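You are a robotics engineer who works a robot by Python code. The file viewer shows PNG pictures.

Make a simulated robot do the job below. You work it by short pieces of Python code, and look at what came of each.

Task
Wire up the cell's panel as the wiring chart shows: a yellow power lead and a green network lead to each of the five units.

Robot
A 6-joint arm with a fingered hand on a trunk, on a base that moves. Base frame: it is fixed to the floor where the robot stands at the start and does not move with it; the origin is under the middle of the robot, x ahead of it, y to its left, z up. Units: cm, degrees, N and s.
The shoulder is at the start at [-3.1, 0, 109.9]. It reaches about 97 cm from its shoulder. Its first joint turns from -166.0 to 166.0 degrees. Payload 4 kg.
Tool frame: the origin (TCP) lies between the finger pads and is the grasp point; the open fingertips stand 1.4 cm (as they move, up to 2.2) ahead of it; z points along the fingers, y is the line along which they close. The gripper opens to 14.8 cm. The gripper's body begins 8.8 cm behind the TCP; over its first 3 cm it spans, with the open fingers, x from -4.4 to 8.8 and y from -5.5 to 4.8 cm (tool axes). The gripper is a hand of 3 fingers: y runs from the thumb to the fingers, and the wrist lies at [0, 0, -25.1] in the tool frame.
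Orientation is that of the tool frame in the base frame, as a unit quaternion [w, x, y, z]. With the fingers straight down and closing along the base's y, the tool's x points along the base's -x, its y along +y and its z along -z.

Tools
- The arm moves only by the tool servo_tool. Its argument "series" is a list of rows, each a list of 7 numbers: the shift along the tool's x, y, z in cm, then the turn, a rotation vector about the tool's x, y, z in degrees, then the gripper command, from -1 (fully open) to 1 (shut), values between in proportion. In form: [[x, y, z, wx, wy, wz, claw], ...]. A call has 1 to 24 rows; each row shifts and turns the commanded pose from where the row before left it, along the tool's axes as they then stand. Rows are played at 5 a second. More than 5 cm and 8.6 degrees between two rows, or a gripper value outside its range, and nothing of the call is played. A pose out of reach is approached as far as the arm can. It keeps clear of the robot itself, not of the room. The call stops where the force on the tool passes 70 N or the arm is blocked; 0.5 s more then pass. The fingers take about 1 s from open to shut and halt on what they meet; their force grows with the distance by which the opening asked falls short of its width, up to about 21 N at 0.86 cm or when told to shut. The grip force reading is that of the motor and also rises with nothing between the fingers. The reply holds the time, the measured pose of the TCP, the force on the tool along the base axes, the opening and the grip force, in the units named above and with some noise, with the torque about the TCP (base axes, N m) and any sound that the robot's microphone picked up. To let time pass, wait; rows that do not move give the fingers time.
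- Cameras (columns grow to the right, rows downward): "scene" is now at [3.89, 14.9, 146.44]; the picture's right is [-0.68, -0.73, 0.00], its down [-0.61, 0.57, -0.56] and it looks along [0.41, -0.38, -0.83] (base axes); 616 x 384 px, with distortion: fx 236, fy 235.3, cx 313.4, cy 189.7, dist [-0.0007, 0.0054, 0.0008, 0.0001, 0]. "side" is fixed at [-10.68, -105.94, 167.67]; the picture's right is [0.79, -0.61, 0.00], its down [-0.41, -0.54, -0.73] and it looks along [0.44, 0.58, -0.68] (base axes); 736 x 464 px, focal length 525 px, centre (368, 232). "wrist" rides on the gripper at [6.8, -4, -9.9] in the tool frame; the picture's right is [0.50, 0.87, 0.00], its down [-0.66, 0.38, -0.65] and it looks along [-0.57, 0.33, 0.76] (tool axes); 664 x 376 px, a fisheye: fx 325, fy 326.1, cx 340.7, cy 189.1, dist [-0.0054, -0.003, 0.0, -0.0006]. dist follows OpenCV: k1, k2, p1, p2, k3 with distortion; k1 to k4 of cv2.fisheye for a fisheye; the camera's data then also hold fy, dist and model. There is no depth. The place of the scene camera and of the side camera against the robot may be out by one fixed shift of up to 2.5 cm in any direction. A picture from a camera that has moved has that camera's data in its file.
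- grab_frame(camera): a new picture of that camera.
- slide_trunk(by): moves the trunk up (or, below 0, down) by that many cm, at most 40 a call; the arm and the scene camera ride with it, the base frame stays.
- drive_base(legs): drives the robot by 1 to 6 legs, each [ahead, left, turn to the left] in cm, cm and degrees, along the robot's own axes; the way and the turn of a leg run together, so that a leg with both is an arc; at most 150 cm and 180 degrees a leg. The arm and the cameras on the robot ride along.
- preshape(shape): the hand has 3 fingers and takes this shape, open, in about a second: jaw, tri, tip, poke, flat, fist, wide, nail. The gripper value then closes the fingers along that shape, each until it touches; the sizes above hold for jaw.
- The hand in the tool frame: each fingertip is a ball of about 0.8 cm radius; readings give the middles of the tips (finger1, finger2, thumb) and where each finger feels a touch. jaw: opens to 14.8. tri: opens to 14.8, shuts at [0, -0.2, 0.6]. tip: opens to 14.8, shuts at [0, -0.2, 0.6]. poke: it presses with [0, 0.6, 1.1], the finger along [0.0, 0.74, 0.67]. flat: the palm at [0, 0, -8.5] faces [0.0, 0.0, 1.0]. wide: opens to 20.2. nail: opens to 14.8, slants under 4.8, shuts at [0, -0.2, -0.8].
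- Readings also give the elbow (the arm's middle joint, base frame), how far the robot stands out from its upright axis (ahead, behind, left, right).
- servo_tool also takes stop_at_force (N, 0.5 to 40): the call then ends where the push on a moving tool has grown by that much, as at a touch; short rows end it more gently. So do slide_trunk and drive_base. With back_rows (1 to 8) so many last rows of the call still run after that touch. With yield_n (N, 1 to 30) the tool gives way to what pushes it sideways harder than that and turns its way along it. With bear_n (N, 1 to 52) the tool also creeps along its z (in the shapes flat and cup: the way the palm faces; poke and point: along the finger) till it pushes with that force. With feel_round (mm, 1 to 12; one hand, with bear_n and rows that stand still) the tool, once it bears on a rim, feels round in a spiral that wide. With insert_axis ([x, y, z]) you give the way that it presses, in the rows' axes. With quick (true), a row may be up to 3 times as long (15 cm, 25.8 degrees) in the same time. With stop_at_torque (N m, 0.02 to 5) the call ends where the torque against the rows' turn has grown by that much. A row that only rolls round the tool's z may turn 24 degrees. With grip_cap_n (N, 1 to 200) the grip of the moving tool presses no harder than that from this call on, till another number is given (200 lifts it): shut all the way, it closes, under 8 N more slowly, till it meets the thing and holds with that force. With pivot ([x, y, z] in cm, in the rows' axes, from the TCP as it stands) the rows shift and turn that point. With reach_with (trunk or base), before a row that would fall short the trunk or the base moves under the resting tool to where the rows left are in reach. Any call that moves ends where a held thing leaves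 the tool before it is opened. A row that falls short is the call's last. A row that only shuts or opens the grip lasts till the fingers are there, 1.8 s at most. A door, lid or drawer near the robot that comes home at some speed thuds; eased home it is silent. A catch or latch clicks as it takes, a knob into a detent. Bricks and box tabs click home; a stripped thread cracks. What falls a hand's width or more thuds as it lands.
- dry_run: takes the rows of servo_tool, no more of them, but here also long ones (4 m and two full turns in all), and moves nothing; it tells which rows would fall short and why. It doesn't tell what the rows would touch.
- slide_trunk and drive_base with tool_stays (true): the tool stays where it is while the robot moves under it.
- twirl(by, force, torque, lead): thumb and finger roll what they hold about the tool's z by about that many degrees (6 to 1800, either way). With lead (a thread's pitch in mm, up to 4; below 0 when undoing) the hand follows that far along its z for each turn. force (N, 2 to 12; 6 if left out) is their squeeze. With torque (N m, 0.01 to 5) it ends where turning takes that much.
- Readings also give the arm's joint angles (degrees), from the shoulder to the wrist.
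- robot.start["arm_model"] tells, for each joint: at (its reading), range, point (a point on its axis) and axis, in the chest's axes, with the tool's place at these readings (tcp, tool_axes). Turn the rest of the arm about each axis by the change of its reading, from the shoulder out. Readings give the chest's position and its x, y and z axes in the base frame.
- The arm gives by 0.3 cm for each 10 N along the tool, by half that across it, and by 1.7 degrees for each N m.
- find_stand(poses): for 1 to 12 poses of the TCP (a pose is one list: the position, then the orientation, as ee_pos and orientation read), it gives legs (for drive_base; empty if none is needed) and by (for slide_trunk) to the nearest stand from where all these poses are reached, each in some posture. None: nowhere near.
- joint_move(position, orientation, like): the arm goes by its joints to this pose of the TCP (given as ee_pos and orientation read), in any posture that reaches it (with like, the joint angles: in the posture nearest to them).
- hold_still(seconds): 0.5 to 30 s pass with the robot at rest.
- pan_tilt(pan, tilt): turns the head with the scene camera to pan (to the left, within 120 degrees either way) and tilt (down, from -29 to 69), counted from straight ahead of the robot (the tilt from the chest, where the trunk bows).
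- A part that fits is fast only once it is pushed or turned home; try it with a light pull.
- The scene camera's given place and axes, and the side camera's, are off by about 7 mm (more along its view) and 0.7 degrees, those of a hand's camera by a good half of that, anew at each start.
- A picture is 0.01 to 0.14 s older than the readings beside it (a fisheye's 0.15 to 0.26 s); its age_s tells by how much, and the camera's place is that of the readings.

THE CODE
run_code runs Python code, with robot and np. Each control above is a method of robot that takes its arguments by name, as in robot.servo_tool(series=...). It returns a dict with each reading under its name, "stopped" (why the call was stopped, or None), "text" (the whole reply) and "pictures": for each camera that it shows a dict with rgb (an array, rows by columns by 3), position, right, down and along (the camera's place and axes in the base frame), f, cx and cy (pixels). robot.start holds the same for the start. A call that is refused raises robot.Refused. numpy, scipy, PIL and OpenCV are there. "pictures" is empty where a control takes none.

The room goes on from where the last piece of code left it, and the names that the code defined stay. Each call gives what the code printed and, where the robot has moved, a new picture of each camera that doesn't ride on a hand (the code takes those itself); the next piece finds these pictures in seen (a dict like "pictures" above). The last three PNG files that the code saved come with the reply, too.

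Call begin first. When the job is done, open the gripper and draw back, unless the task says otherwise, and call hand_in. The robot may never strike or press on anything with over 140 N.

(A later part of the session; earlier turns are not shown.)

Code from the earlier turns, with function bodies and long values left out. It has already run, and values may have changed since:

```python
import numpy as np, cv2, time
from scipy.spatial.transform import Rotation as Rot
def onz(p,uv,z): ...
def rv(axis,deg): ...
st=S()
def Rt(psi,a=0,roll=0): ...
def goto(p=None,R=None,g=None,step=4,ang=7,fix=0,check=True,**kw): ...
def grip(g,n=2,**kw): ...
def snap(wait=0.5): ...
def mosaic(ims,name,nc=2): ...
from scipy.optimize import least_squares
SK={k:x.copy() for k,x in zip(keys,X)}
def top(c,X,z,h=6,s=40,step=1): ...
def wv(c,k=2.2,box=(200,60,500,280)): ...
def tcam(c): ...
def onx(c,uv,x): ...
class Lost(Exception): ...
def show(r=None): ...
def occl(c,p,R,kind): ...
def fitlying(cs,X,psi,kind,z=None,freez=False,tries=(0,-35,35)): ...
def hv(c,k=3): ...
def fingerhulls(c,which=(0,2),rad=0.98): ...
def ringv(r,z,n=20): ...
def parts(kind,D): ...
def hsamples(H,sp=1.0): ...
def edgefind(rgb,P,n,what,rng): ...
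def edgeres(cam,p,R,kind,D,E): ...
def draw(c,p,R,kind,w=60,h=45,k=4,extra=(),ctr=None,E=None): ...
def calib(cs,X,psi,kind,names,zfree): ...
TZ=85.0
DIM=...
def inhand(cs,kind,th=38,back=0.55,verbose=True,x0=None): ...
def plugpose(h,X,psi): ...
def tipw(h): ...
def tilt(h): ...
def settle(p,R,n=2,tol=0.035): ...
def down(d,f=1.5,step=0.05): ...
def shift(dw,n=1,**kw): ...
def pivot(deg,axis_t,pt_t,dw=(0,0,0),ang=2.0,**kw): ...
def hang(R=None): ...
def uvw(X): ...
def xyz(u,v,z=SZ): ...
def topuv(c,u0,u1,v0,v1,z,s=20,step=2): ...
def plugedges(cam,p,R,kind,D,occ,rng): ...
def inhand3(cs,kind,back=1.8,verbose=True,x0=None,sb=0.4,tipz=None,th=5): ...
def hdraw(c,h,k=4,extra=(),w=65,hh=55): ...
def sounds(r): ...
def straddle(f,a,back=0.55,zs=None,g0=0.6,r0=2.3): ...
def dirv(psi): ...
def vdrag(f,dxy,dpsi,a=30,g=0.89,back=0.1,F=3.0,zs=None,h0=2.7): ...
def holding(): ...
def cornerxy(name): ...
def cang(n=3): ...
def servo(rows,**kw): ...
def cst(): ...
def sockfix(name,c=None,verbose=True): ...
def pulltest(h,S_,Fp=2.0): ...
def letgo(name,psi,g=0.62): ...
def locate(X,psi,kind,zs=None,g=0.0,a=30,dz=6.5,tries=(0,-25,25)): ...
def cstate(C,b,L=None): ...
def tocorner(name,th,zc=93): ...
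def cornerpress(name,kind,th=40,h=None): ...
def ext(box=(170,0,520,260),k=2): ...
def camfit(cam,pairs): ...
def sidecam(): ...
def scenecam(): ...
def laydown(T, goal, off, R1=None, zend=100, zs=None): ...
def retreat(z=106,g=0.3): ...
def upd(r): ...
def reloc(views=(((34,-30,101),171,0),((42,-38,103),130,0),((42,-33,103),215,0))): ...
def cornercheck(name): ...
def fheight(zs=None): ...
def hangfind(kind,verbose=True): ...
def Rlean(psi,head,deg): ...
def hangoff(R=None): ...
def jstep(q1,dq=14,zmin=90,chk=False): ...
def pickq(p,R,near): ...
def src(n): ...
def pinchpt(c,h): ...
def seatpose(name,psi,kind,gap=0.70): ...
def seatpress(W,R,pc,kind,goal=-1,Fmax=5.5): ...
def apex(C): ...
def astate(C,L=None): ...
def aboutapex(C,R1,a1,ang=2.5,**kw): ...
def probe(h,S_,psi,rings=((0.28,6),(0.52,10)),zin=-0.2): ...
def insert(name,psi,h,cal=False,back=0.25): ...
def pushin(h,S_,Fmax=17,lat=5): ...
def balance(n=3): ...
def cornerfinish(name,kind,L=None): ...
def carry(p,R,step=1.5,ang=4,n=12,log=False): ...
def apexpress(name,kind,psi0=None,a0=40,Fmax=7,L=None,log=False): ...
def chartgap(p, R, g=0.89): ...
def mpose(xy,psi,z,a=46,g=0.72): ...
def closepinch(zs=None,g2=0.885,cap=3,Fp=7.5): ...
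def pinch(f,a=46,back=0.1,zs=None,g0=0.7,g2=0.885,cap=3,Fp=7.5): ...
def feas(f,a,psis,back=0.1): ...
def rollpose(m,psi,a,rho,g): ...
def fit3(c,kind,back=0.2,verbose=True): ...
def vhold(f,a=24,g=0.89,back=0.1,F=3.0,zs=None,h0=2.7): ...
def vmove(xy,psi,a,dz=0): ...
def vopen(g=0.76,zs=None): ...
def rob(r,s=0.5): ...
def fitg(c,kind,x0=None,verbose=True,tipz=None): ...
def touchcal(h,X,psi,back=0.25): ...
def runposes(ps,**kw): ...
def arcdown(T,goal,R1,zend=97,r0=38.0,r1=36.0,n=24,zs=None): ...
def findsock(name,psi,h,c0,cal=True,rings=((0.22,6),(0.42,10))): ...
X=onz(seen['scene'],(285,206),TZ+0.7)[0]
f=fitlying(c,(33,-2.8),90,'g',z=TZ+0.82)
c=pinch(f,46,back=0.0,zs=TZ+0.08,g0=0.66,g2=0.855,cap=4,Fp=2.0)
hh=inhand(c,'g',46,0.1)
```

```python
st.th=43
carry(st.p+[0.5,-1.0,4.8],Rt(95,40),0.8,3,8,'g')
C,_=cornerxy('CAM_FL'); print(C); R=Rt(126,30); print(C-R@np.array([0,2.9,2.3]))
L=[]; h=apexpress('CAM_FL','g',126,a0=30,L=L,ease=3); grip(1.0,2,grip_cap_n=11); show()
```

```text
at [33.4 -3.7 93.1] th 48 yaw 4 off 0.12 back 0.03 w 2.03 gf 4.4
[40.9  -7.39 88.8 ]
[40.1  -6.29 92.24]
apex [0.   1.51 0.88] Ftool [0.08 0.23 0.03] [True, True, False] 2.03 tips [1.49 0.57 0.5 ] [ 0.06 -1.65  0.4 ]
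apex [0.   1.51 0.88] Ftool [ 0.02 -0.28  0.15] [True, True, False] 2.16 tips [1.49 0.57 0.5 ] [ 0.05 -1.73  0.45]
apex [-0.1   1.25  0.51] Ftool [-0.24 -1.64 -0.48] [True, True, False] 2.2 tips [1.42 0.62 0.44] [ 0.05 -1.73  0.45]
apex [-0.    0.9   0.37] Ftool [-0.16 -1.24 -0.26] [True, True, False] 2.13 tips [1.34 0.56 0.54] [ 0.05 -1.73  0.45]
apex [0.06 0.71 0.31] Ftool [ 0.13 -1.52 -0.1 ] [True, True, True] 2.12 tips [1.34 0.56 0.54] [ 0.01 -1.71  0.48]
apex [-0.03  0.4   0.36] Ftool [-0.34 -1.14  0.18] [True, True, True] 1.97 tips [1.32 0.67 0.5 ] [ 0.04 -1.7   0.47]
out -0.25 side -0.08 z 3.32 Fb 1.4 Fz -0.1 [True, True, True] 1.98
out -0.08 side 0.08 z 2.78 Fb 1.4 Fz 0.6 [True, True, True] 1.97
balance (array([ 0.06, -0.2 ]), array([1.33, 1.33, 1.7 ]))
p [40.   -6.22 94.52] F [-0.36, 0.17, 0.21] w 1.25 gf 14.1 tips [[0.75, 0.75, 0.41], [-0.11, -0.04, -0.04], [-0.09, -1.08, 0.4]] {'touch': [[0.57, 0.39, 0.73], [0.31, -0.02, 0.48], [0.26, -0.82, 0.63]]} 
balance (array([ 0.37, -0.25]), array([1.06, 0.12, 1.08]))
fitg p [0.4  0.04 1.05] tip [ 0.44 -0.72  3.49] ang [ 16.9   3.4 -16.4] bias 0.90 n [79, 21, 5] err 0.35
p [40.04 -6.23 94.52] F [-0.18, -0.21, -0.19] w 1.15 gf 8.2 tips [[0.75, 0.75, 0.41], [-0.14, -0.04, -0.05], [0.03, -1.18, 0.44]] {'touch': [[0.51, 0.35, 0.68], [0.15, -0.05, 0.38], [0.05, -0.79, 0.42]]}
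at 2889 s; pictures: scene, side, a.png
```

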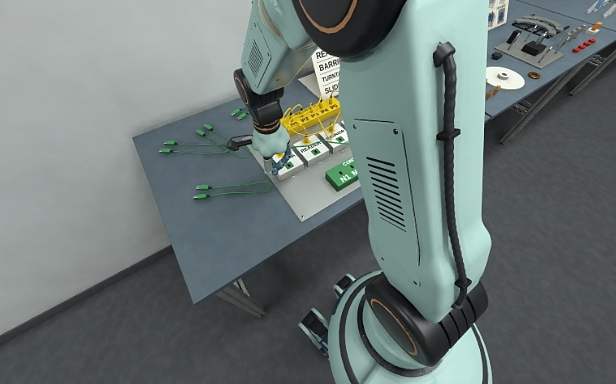

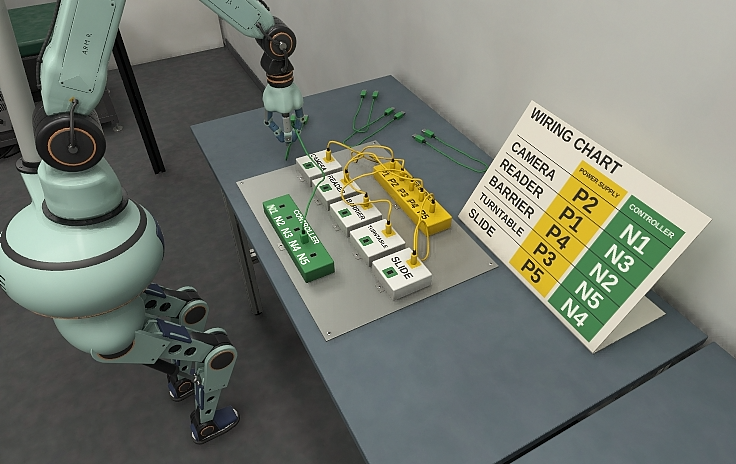

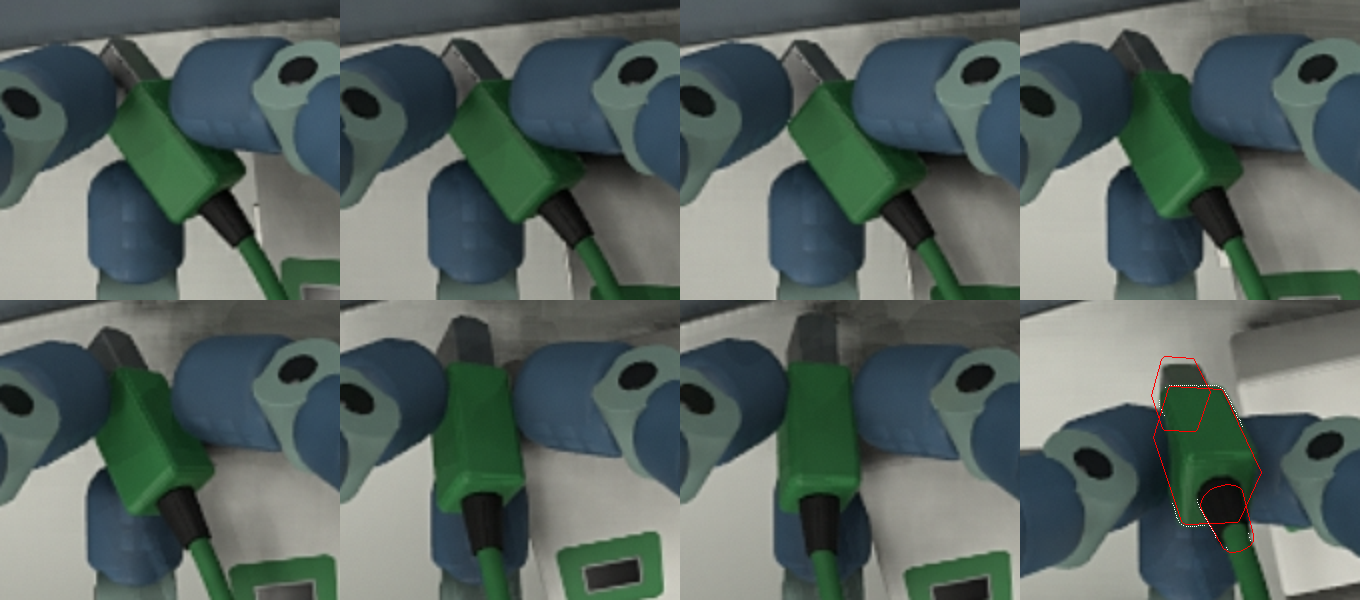

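```python
c=snap(); show(); mosaic([wv(c,3,(200,60,500,376))],'a.png',1); mosaic([ext((220,60,380,220),5)],'b.png',1)
```

```text
p [40.04 -6.23 94.52] F [-0.25, -0.42, -0.26] w 1.16 gf 7.8 tips [[0.75, 0.75, 0.41], [-0.14, -0.04, -0.05], [-0.01, -1.14, 0.39]] {'touch': [[0.6, 0.41, 0.75], None, [0.18, -0.79, 0.48]]}
at 2890 s; pictures: scene, side, a.png, b.png
```

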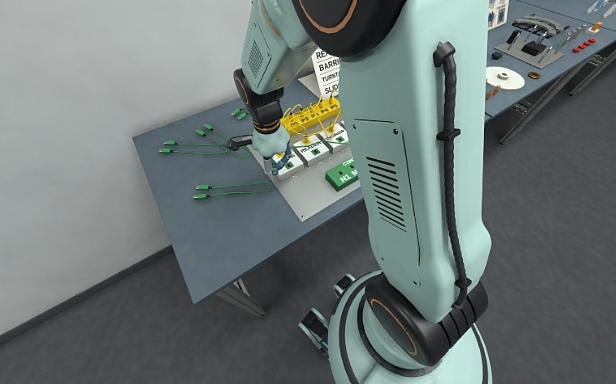

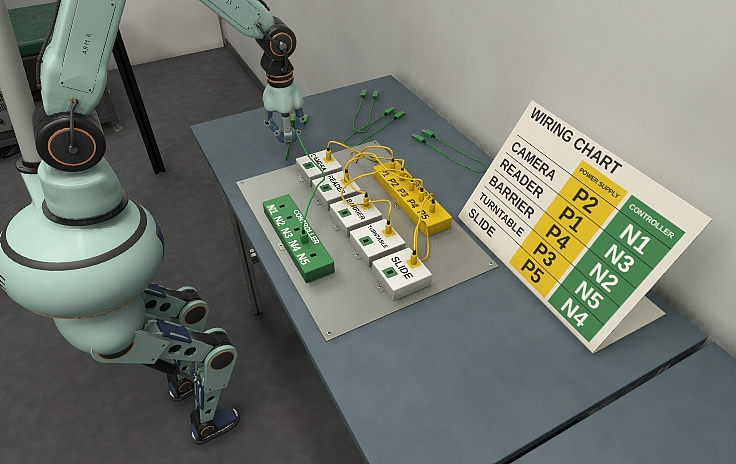

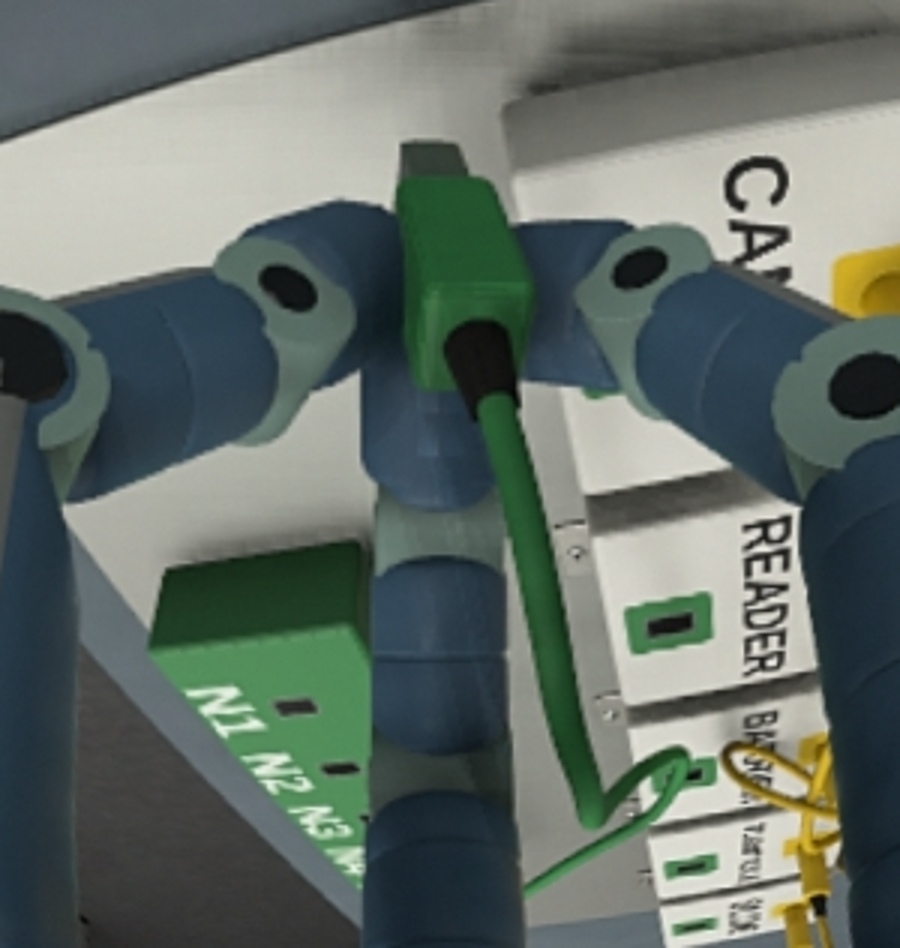

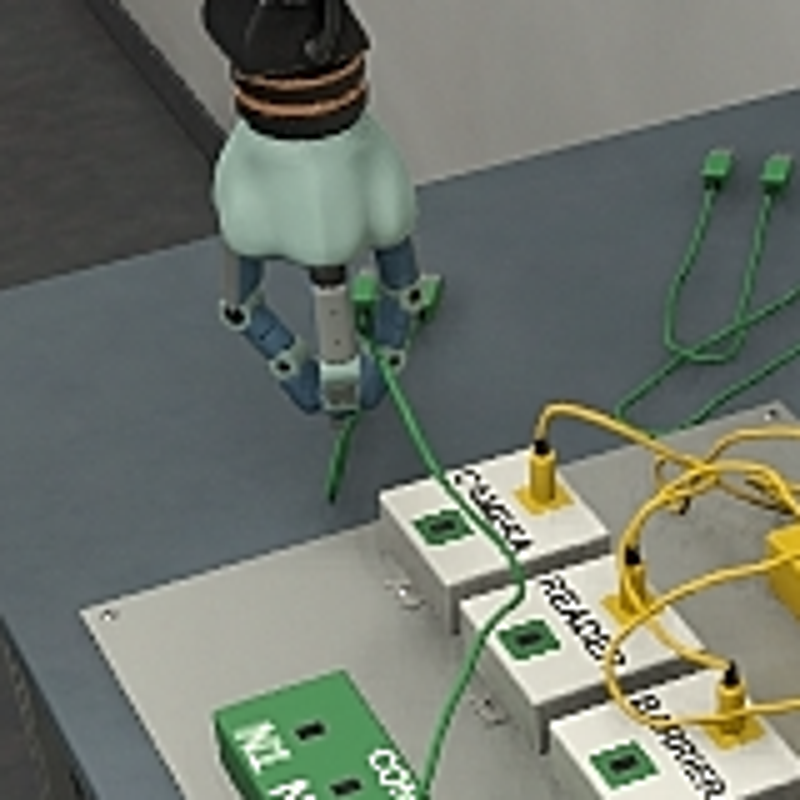

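```python
goto((35,-2.5,94.0),Rt(105,25),step=0.8,ang=2.5); c1=snap()
goto((34,-0.2,88.6),Rt(92,40),step=0.6,ang=2.5,stop_at_force=3); c2=snap(); show()
mosaic([wv(c1,2,(200,60,500,376)),wv(c2,2,(200,60,500,376))],'a.png',2)
```

```text
p [33.97 -0.29 88.63] F [-0.06, -0.09, -0.18] w 0.96 gf 9.9 tips [[0.72, 0.59, 0.47], [-0.13, -0.07, 0.12], [-0.01, -1.14, 0.39]] {'touch': [[0.54, 0.27, 0.75], [0.3, -0.21, 0.53], [0.12, -0.82, 0.48]]}
at 2897 s; pictures: scene, side, a.png
```

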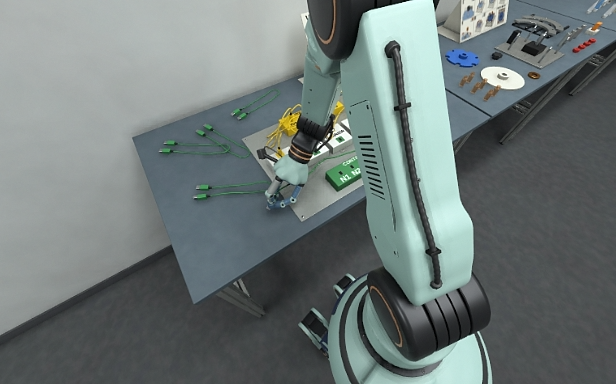

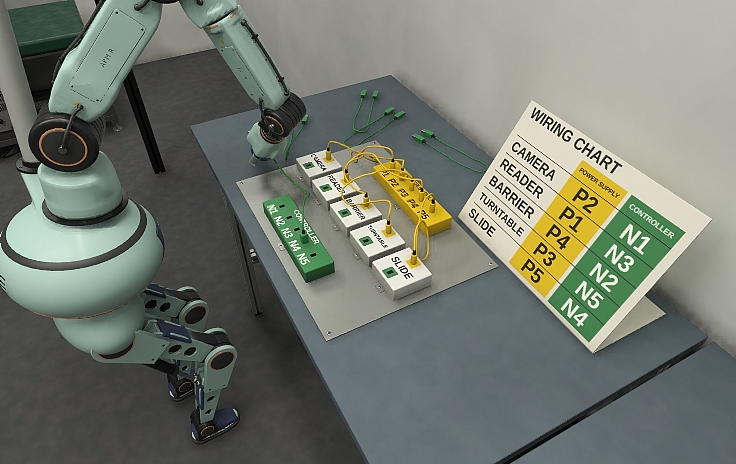

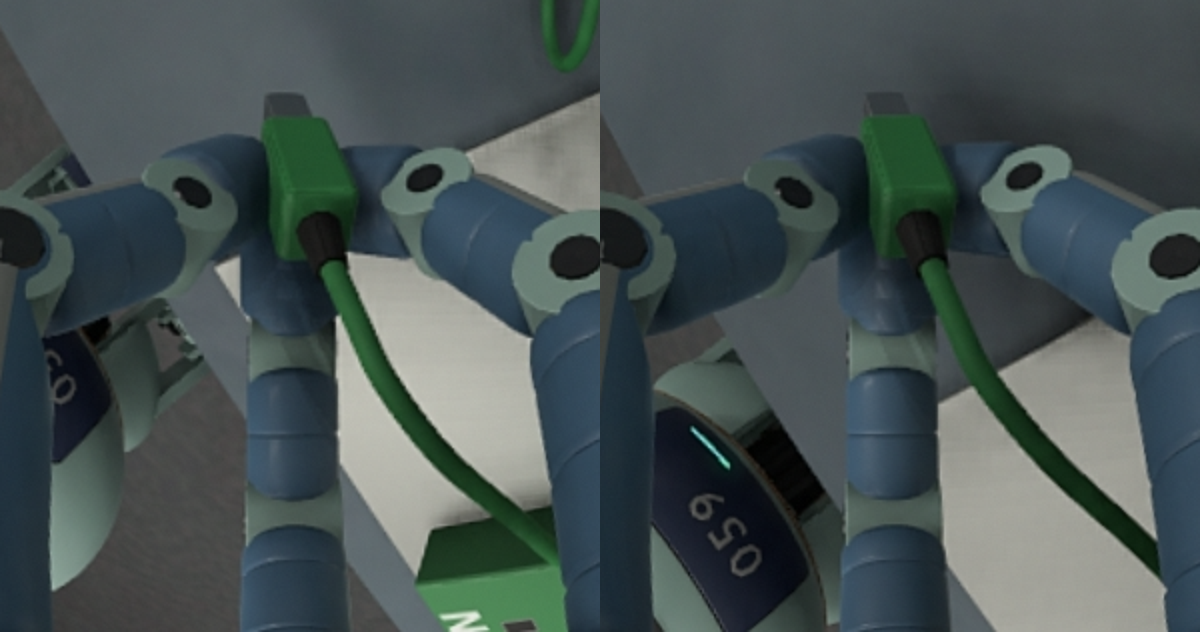

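```python
goto((34,-0.2,87.0),Rt(92,44),step=0.3,ang=2.5,stop_at_force=2.5); show()
L=[]
for g in (0.9,0.8,0.7):
    grip(g,3); L.append(hv(snap(),2))
grip(0.5,3); shift([0,0,2],3); L.append(hv(snap(),2)); mosaic(L,'b.png',4)
goto((33.5,-1,TZ+6.5),Rt(92,30),g=0.0); c=snap(); mosaic([top(c,(33.5,-1),TZ+0.7,6,50)],'a.png',1)
```

```text
p [33.96 -0.1  86.96] F [-0.3, -1.4, -0.5] w 0.96 gf 9.8 tips [[0.72, 0.59, 0.47], [-0.13, -0.07, 0.12], [-0.01, -1.14, 0.39]] {'touch': [[0.56, 0.26, 0.77], [0.16, -0.17, 0.5], [0.1, -0.81, 0.51]]}
at 2908 s; pictures: scene, side, b.png, a.png
```

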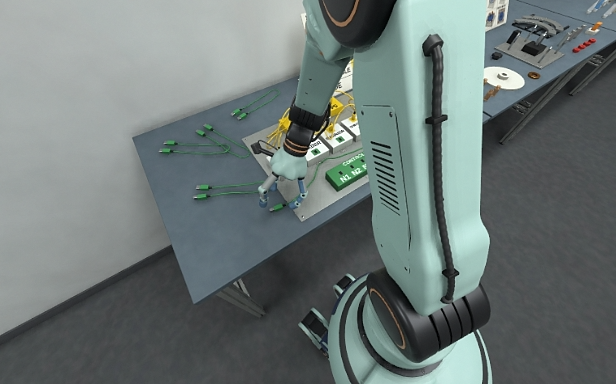

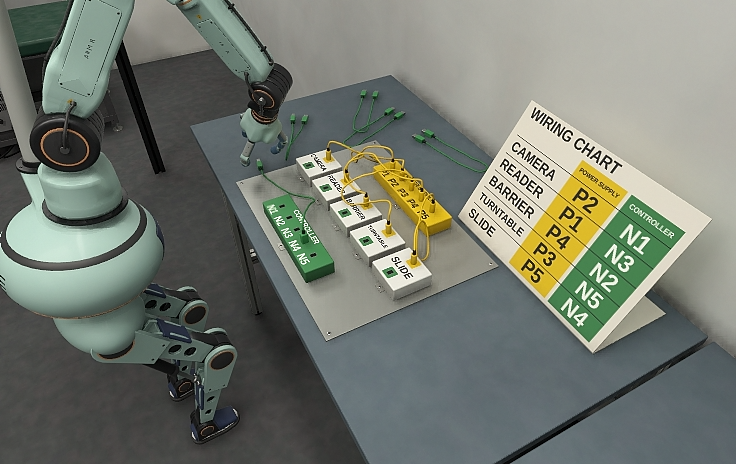

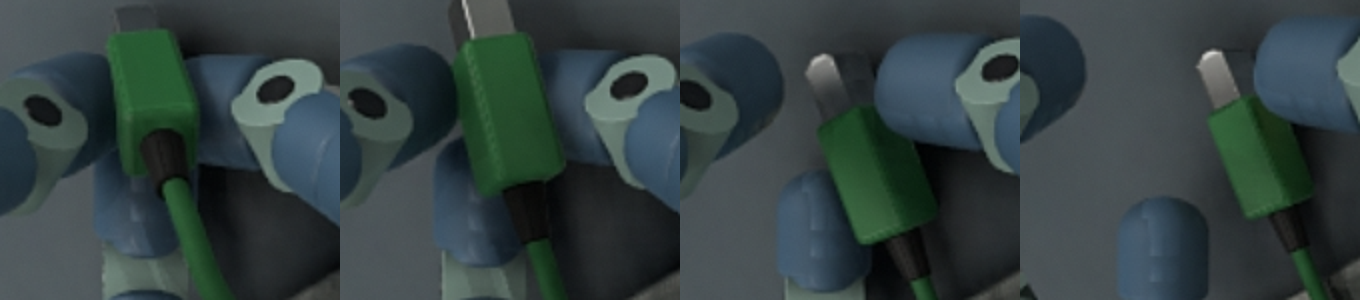

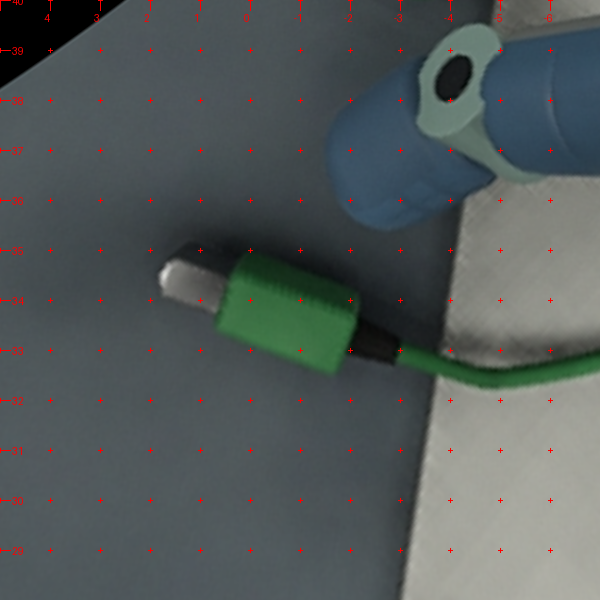

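```python
code='''
def track(c,kind,prev):
    D=DIM[kind]; ct=tcam(c); occ=fingerhulls(c); m=(c['tips'][0]+c['tips'][1])/2; p0,R0=prev['p'],prev['R']; L=D['L']/2
    un=lambda x:(p0+x[:3],R0@Rot.from_rotvec(np.radians(x[3:6])).as_matrix())
    l0=R0.T@(m-p0)
    def f(x,E):
        p,R=un(x); l=R.T@(m-p)
        return np.r_[rob(edgeres(ct,p,R,kind,D,E)*.6),l[0]/0.04,(l[1]-l0[1])/0.15,(l[2]-l0[2])/0.15,x[3]/10,x[4]/4,x[5]/5]
    best=None
    for ini in (np.zeros(6),np.r_[0,-.1,0,-7,0,0.],np.r_[0,-.1,0,-2,0,6.],np.r_[0,-.1,0,-2,0,-6.],np.r_[0,-.15,0,-15,0,0.]):
        x=ini.copy()
        for rng in (6,4,2.5):
            p,R=un(x); E=plugedges(ct,p,R,kind,D,occ,rng); s_=least_squares(f,x,x_scale=[.1,.1,.1,3,3,3],args=(E,),max_nfev=10); x=s_.x
        sc_=np.sum(np.exp(-(s_.fun[:-6]/.6/.6)**2))-np.sum(s_.fun[-6:]**2)
        if best is None or sc_>best[0]: best=(sc_,x,s_,E)
    _,x,s_,E=best; p,R=un(x)
    th=np.degrees(np.arctan2(-R[1,2],R[2,2])); Q=rv([1,0,0],-th)@R; roll=np.degrees(np.arctan2(Q[1,0],Q[1,1])); yaw=np.degrees(np.arcsin(R[0,2]))
    return dict(p=p,R=R,tip=p+R[:,2]*(L+D['pl']),E=E,kind=kind,th=th,roll=roll,yaw=yaw,l=R.T@(m-p),err=float(np.median(np.abs(s_.fun[:-6]))/.6),n=sum(len(e) for e in E.values()))
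def apexstart(name,kind,psi0=None,a0=30,ease=3):
    C,psi=cornerxy(name); psi0=psi if psi0 is None else psi0; dp=((psi0-psi+180)%360-180)
    R=Rt(psi+dp,a0); carry(C-R@np.array([0,2.9,2.3]),R,0.8,3,12)
    R=Rt(psi+dp,a0*0.93); goto(C-R@np.array([0,2.1,1.25]),R,step=0.4,ang=2.5); settle(C-R@np.array([0,2.1,1.25]),R,1,0.06)
    if ease: grip(st.g,2,grip_cap_n=ease)
    c=snap(); t=inhand(c,kind,getattr(st,'th',45),0.1); t=track(c,kind,t)
    ye=dict(y=0.63,g=0.48,h=0.58)[kind]
    W=np.array([(0.93,1,2.1,1.25),(0.85,0.95,1.5,0.8),(0.7,0.65,1.15,0.55),(0.5,0.4,0.9,0.4),(0.28,0.17,0.75,0.35),(0,0,ye,0.35)])
    return dict(name=name,kind=kind,C=C,psi=psi,dp=dp,a0=a0,t=t,W=W,s=0.0,off=0.0,bias=0.0,r0=t['roll'],L=[hdraw(c,t,2,[C],85,75)])
def apexstep(A,s,off=None):
    W=A['W']; a,k,y,z=[np.interp(s,np.arange(len(W)),W[:,i]) for i in range(4)]; t=A['t']; C=A['C']
    off=A['off'] if off is None else off
    mx=(st.r['fingertips'][0][0]+st.r['fingertips'][1][0])/2
    aboutapex(C,Rt(A['psi']+k*A['dp'],a*A['a0']),(mx+off,y,z)); c=snap(); F=st.R.T@np.array(st.r['mean force']); t2=track(c,A['kind'],t); tc=st.r.get('touch') or [None]*3
    print('s %.2f off %.2f'%(s,off),'th %.0f roll %.1f yaw %.1f'%(t2['th'],t2['roll'],t2['yaw']),'l',np.round(t2['l'],2),'n',t2['n'],'e %.2f'%t2['err'],'F',np.round(F,1),[int(x is not None) for x in tc],st.r['grip_width'])
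    A['bias']=float(np.clip(A['bias']+0.008*t2['roll']*(np.linalg.norm(F)>0.7),-0.15,0.15))
    A['off']=float(np.clip(A['bias']+0.025*t2['roll']+0.01*(t2['roll']-t['roll']),-0.35,0.35)); A['t']=t2; A['s']=s; A['L'].append(hdraw(c,t2,2,[C],85,75)); A['c']=c
    if not holding(): raise Lost('lost at apex')
    if np.linalg.norm(F)>7: raise Exception('force at apex')
    return t2
def apexrun(A,ss,lim=14):
    try:
        for s in ss:
            t=apexstep(A,s)
            if abs(t['roll'])>lim: print('ROLLED'); return False
        return True
    finally: mosaic(A['L'][-12:],'b.png',4)
'''
open('lib56.py','w').write(code); exec(code)
f,c=locate((33.7,-0.9),70,'h'); f2,p,R=feas(f,46,[f['psi']])
c=pinch(f,46,back=0.1,g0=0.68,g2=0.885,cap=4,Fp=3)
hh=inhand(c,'h',46,0.1); mosaic([hdraw(c,hh,4)],'a.png',1)
```

```text
plug [33.84 -0.81 69.18] err 0.26 0.57
69.1841539302211 [14.  3.] [15.  1.] [ 29.  29.   0. 132.  74.  53.  14.]
touch dz -0.13 0 [[1.3, 1.27, 1.49], [-1.29, 1.29, 1.46], None]
pressed 2 height 0.67 [0.15, -0.22, 5.14]
closed, height 0.84
p [33.95 -0.72 86.53] F [0.56, 0.14, 1.27] w 1.98 gf 3.9 tips [[1.24, 0.58, 0.46], [-1.29, 0.57, 0.35], [0.07, -1.42, 0.44]] {'touch': [[0.91, 0.79, 0.62], [-0.88, 0.76, 0.58], None]} 
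(false loss in row 3)
p [33.95 -0.65 87.6 ] F [0.44, -0.32, -0.12] w 1.98 gf 4.8 tips [[1.24, 0.58, 0.46], [-1.29, 0.57, 0.35], [0.07, -1.42, 0.44]] {'touch': [[0.65, 0.63, 0.42], [-0.61, 0.66, 0.4], None]} 
inhand tip [-0.04 -1.04  2.49] ang [41.8 -0.3  0.6] fing [-0.   -0.18 -0.08] n [76, 31, 12] err 0.19
at 2928 s; pictures: scene, side, a.png
```

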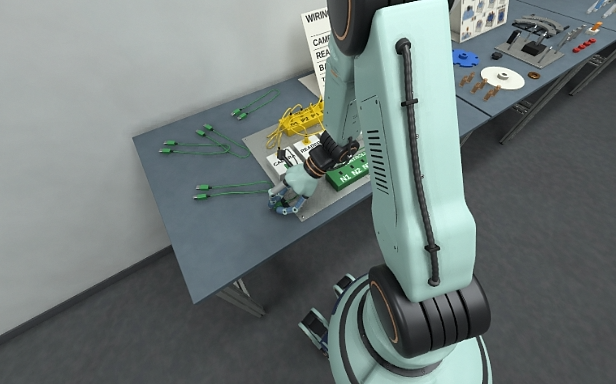

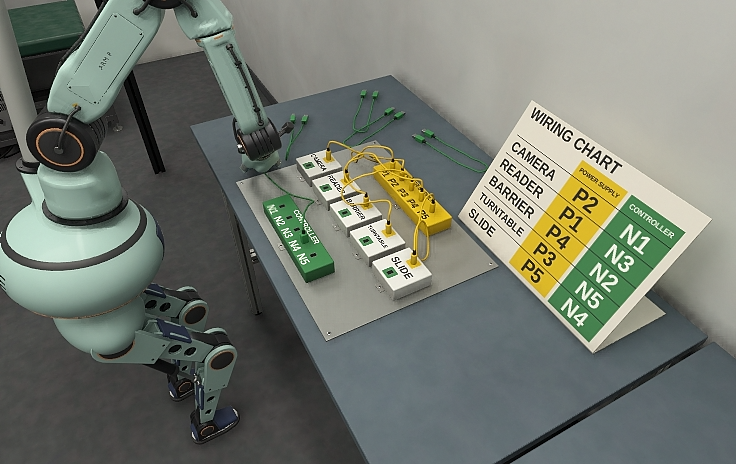

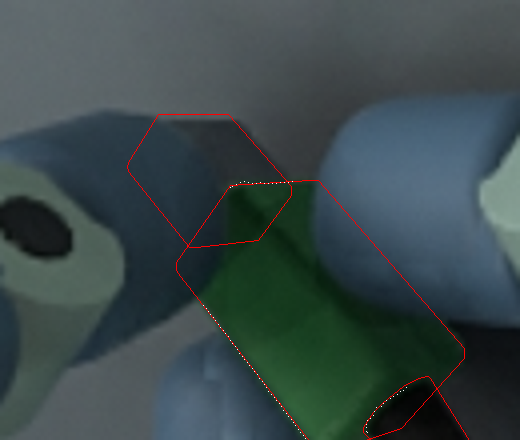

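```python
st.th=42
carry(st.p+[0.3,-2.0,5.4],Rt(90,38),0.8,3,12,'h')
A=apexstart('CAM_FL','h',126,30); print(A['t']['th'],A['t']['roll'])
apexrun(A,[0.7,1.0,1.33,1.67,2.0,2.33,2.67,3.0])
```

```text
at [34.3 -2.7 93. ] th 44 yaw -0 off 0.18 back 0.09 w 1.98 gf 3.8
(false loss in row 6)
(false loss in row 3)
(false loss in row 3)
(false loss in row 3)
inhand tip [ 0.12 -1.13  2.44] ang [44.5  3.   4.9] fing [ 0.02 -0.1  -0.18] n [78, 78, 11] err 0.23
44.670944755486794 4.872561697107009
s 0.70 off 0.00 th 45 roll 4.5 yaw 4.8 l [-0.   -0.15 -0.27] n 156 e 0.18 F [0.  0.1 0.1] [1, 1, 0] 2.04
s 1.00 off 0.11 th 45 roll 4.2 yaw 4.9 l [-0.   -0.14 -0.26] n 155 e 0.22 F [-0.5 -0.4  0.3] [1, 1, 0] 2.04
s 1.33 off 0.10 th 43 roll 4.2 yaw 4.8 l [ 0.02 -0.13 -0.16] n 157 e 0.23 F [-0.1 -0.2 -0. ] [1, 1, 0] 2.08
s 1.67 off 0.11 th 44 roll 4.4 yaw 4.7 l [ 0.02 -0.06 -0.18] n 161 e 0.24 F [ 0.3 -0.4  0. ] [1, 1, 0] 2.08
s 2.00 off 0.11 th 34 roll 0.8 yaw 4.7 l [ 0.09  0.29 -0.18] n 179 e 0.34 F [-0.2 -0.6 -0.4] [1, 1, 0] 1.99
s 2.33 off -0.01 th 35 roll 1.7 yaw 4.9 l [ 0.03  0.23 -0.21] n 172 e 0.29 F [-0.  -1.3 -0.2] [1, 1, 0] 1.99
s 2.67 off 0.07 th 30 roll 0.2 yaw 5.8 l [ 0.04  0.36 -0.21] n 169 e 0.27 F [-0.1 -2.  -1. ] [1, 1, 1] 2.0
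s 3.00 off 0.01 th 26 roll -1.7 yaw 7.0 l [ 0.04  0.42 -0.2 ] n 173 e 0.30 F [-0.1 -0.9 -0.2] [1, 1, 1] 1.95
at 2959 s; pictures: scene, side, b.png
```

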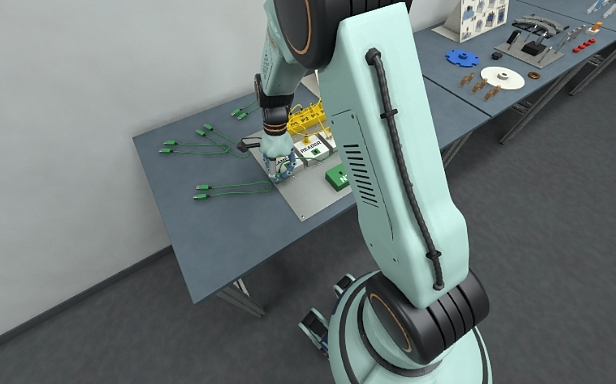

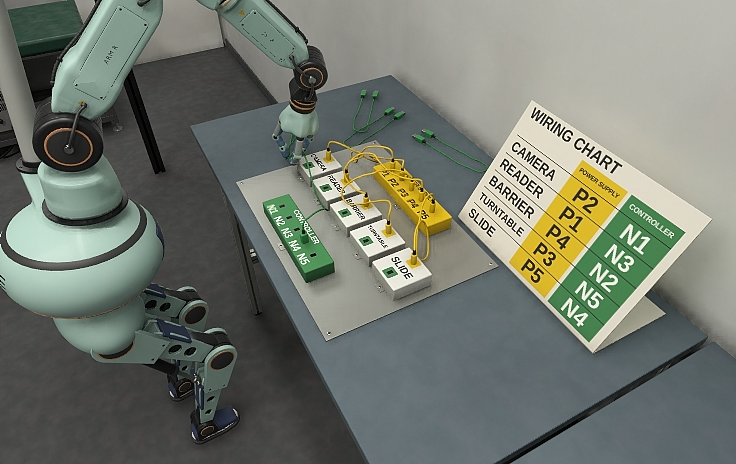

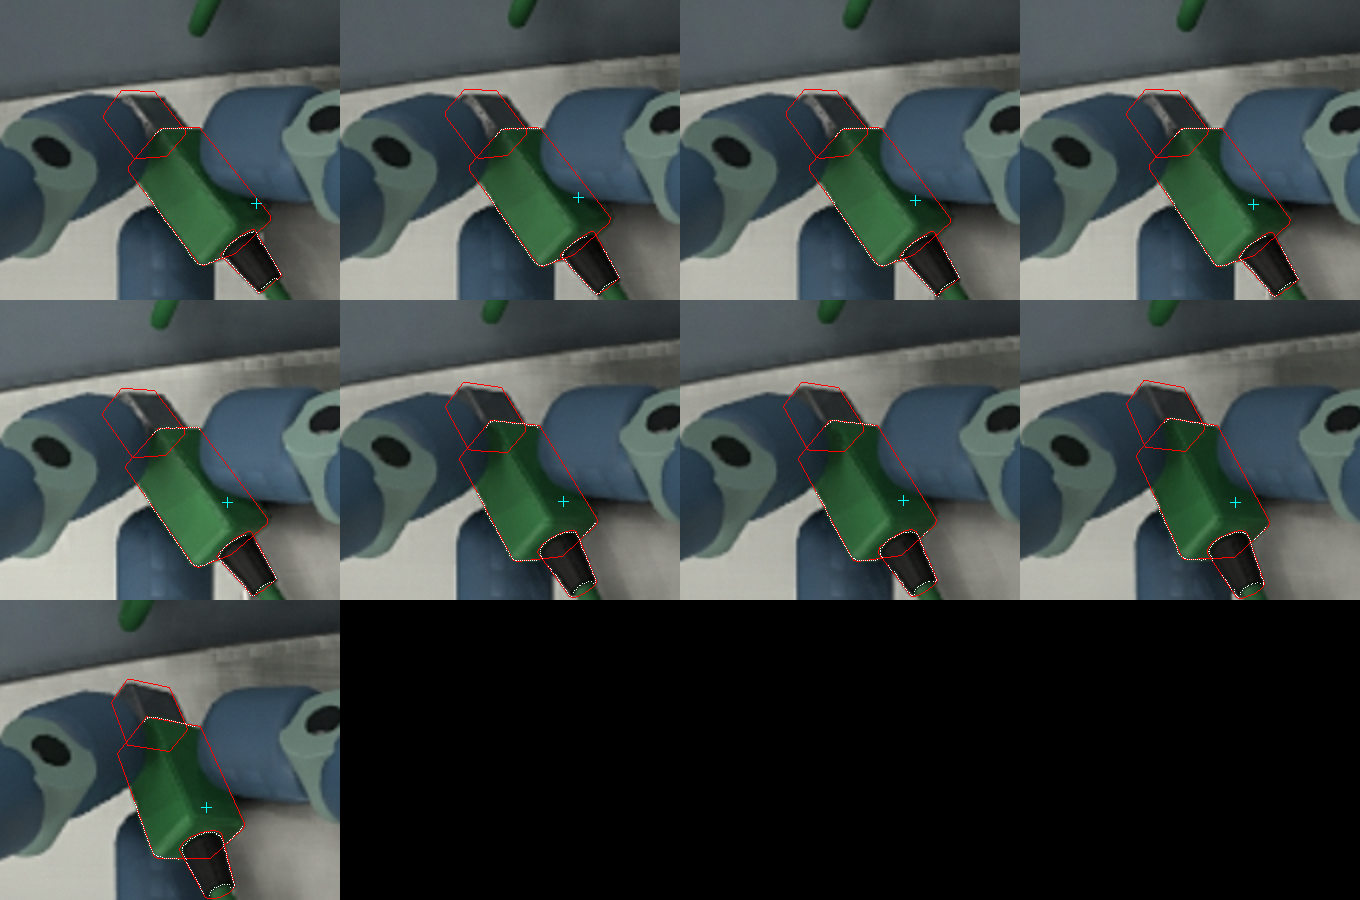

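```python
apexrun(A,[3.33,3.67,4.0,4.33,4.67,5.0])
```

```text
s 3.33 off -0.05 th 22 roll -2.4 yaw 7.8 l [ 0.06  0.47 -0.13] n 178 e 0.34 F [-0.1 -2.  -0.3] [1, 1, 1] 2.0
s 3.67 off -0.08 th 21 roll -1.2 yaw 11.0 l [ 0.03  0.49 -0.18] n 181 e 0.35 F [-0.2 -2.1  0.2] [1, 1, 1] 1.94
s 4.00 off -0.04 th 19 roll -2.1 yaw 9.7 l [ 0.04  0.59 -0.17] n 179 e 0.36 F [-0.6 -3.1 -0.4] [1, 1, 1] 1.91
s 4.33 off -0.10 th 12 roll -3.2 yaw 10.0 l [ 0.04  0.67 -0.16] n 178 e 0.52 F [-0.3 -2.6 -1. ] [1, 1, 1] 1.8
s 4.67 off -0.16 th 12 roll -3.0 yaw 9.8 l [ 0.04  0.64 -0.16] n 182 e 0.48 F [-0.3 -1.6 -0.4] [1, 1, 1] 1.76
s 5.00 off -0.16 th 10 roll -2.6 yaw 10.0 l [ 0.04  0.64 -0.18] n 178 e 0.45 F [ 0.1 -2.7 -0.7] [1, 1, 1] 1.78
at 2966 s; pictures: scene, side, b.png
```

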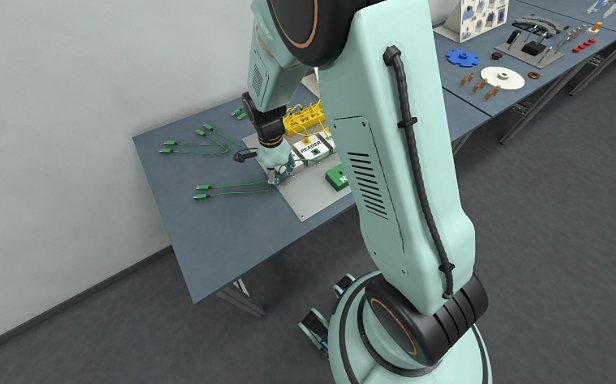

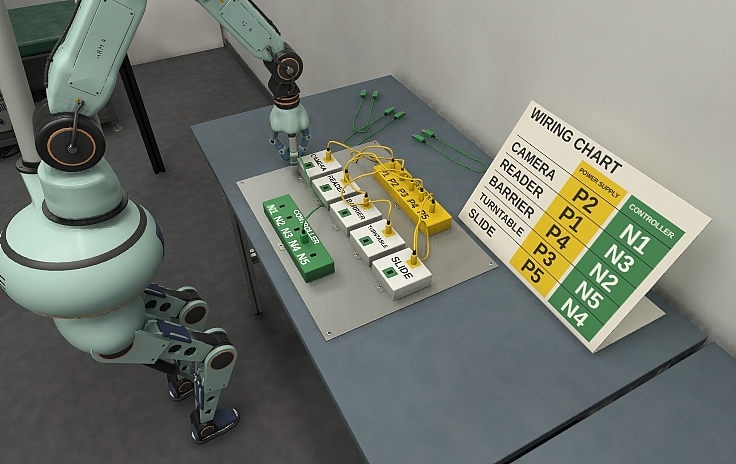

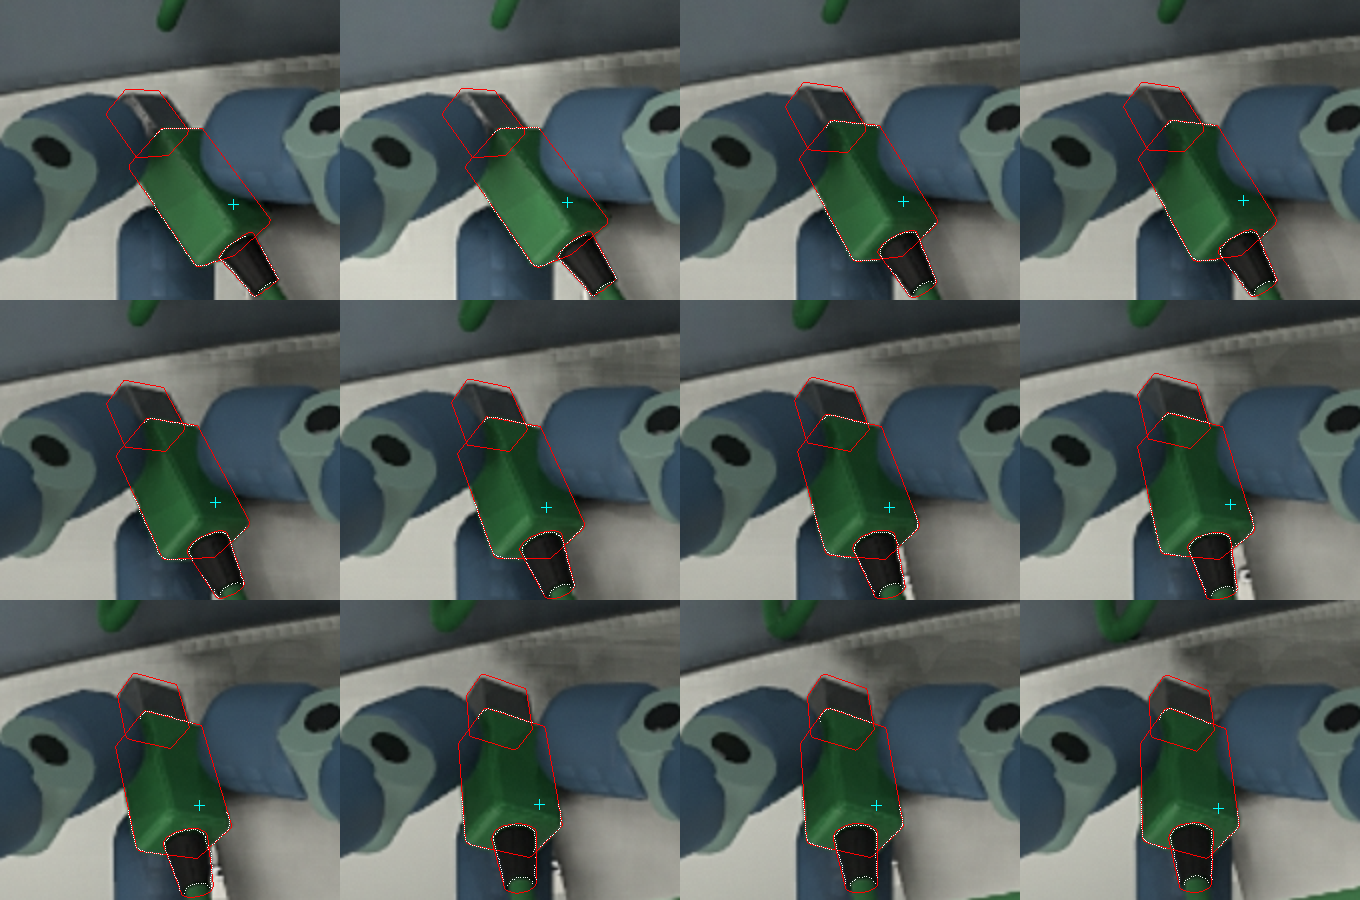

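```python
h=cornerfinish('CAM_FL','h',[]); grip(1.0,2,grip_cap_n=11); show(); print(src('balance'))
```

```text
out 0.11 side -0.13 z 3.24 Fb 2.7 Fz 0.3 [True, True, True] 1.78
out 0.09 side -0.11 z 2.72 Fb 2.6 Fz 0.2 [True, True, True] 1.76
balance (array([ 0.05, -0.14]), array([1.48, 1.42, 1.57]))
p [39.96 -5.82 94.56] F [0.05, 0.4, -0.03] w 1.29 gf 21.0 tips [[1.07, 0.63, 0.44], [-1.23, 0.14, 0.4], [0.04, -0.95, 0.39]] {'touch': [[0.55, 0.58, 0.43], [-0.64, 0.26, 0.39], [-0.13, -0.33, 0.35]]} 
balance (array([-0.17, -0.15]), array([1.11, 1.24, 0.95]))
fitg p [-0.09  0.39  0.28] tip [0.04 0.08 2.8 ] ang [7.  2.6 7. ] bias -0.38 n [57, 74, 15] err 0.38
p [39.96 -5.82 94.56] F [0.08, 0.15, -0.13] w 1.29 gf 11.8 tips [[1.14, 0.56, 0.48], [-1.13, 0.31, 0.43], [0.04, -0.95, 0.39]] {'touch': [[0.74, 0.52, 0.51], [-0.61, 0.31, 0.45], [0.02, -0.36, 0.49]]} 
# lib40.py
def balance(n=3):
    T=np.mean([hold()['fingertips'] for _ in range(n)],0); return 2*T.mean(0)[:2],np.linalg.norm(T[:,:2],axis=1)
at 2977 s; pictures: scene, side, a.png
```

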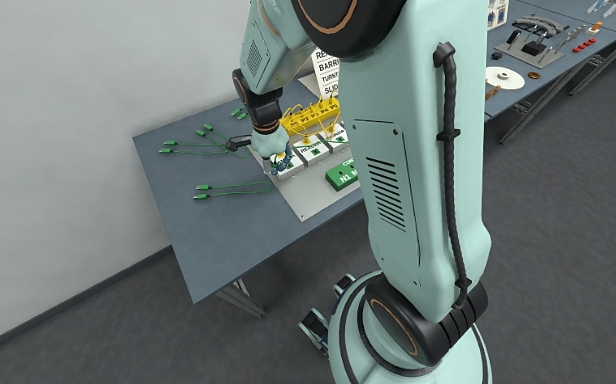

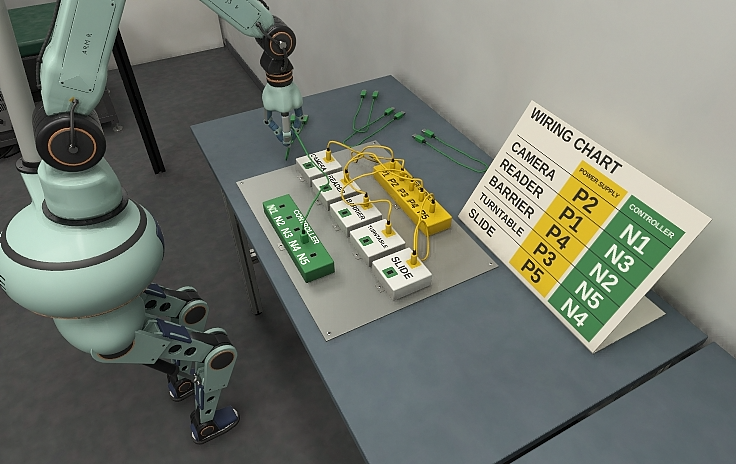

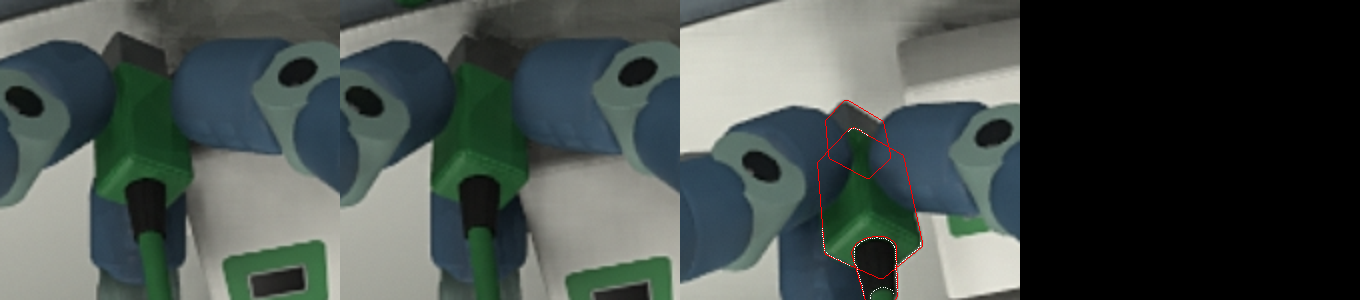

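```python
print({k:np.round(v,2) for k,v in SK.items() if k[:3] in('SLI','TUR')})
c0=snap(); h=fitg(c0,'h',h['x0'])
carry((36,-12,99),Rt(105,0),2,6); carry((33.5,-32,99),Rt(45,0),2.5,7); carry((33,-50,98),Rt(351,0),2.5,7)
c0=snap(); h=fitg(c0,'h',h['x0']); show(); mosaic([hdraw(c0,h,4)],'a.png',1); mosaic([ext((220,130,480,340),3)],'b.png',1)
```

```text
{'TURy': array([ 42.47, -43.08,  88.76]), 'SLIy': array([ 40.87, -53.2 ,  88.74]), 'TURg': array([ 37.03, -42.19,  88.79]), 'SLIg': array([ 35.42, -52.32,  88.76])}
fitg p [-0.06  0.46  0.41] tip [0.02 0.02 2.91] ang [10.1  1.5  5.4] bias -0.26 n [53, 74, 15] err 0.36
fitg p [-0.05  0.49  0.38] tip [0.07 0.03 2.88] ang [10.5  2.   6.6] bias -0.40 n [45, 80, 13] err 0.30
p [ 33.02 -50.05  97.95] F [0.05, -0.23, -0.42] w 1.21 gf 10.6 tips [[1.09, 0.63, 0.47], [-1.18, 0.29, 0.57], [0.04, -0.95, 0.39]] {'touch': [[0.54, 0.6, 0.45], [-0.68, 0.31, 0.47], [-0.11, -0.26, 0.5]]}
at 2984 s; pictures: scene, side, a.png, b.png
```

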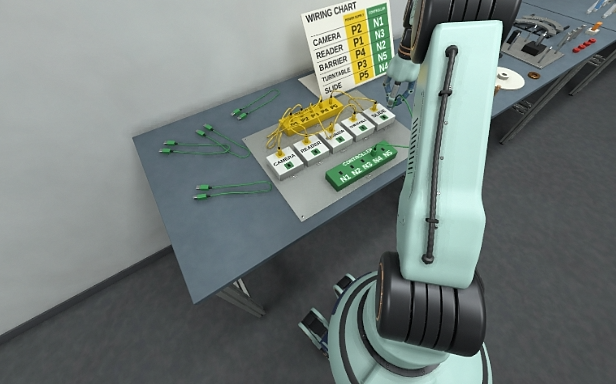

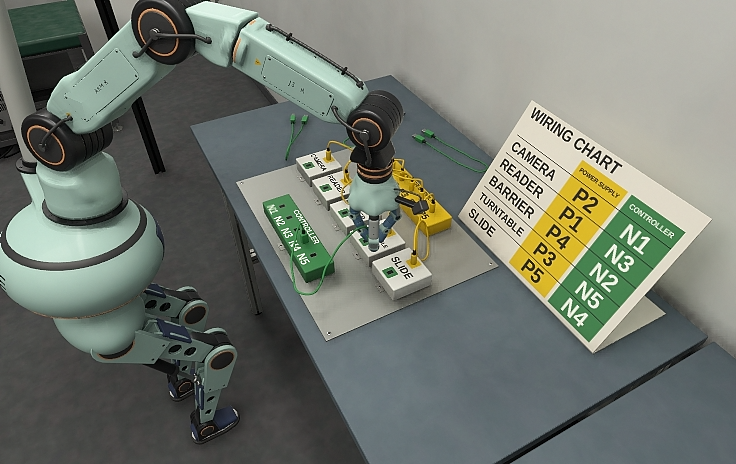

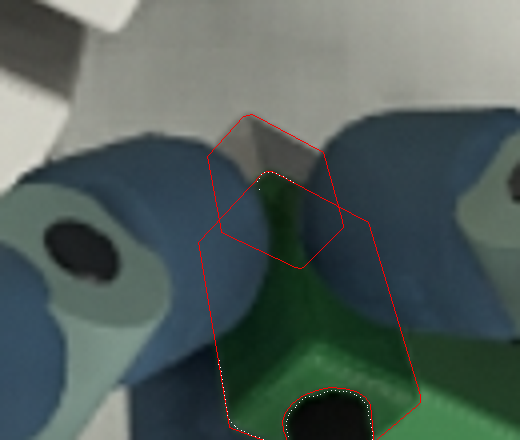

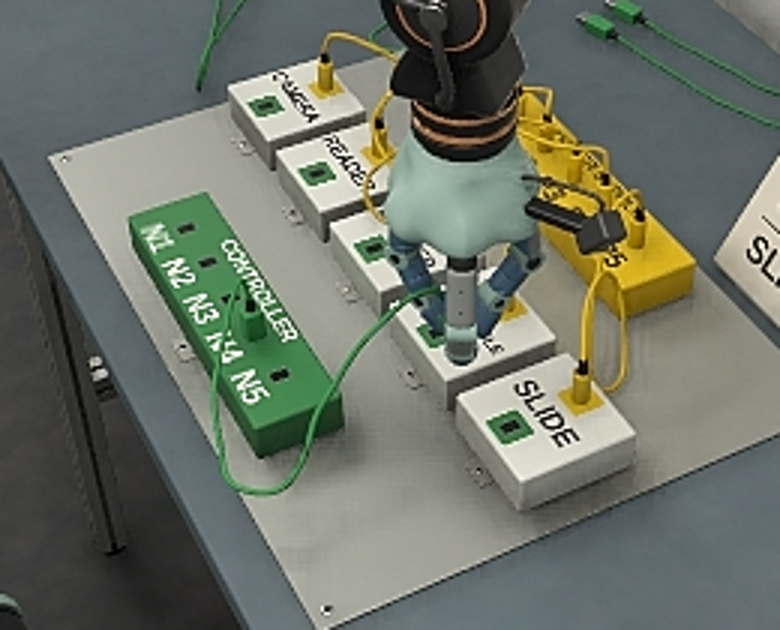

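```python
carry((32.5,-50,98),Rt(80,0),2.5,7); carry((32.5,-50,97),Rt(171,0),2.5,7)
c0=snap(); h=fitg(c0,'h',h['x0']); show(); print(st.q); mosaic([hdraw(c0,h,4)],'c.png',1); mosaic([ext((220,130,480,340),3)],'b.png',1)
```

```text
fitg p [-0.05  0.5   0.4 ] tip [ 0.06 -0.02  2.89] ang [12.   1.9  6.1] bias -0.36 n [53, 80, 14] err 0.23
p [ 32.46 -50.02  97.09] F [0.08, -0.44, 0.04] w 1.21 gf 11.0 tips [[1.09, 0.63, 0.47], [-1.18, 0.29, 0.57], [0.04, -0.95, 0.39]] {'touch': [[0.61, 0.47, 0.51], [-0.74, 0.33, 0.52], [-0.12, -0.3, 0.52]]} 
[ 55.4  40.    0.   70.4   8.   64.9 -49.5]
at 2992 s; pictures: scene, side, c.png, b.png
```

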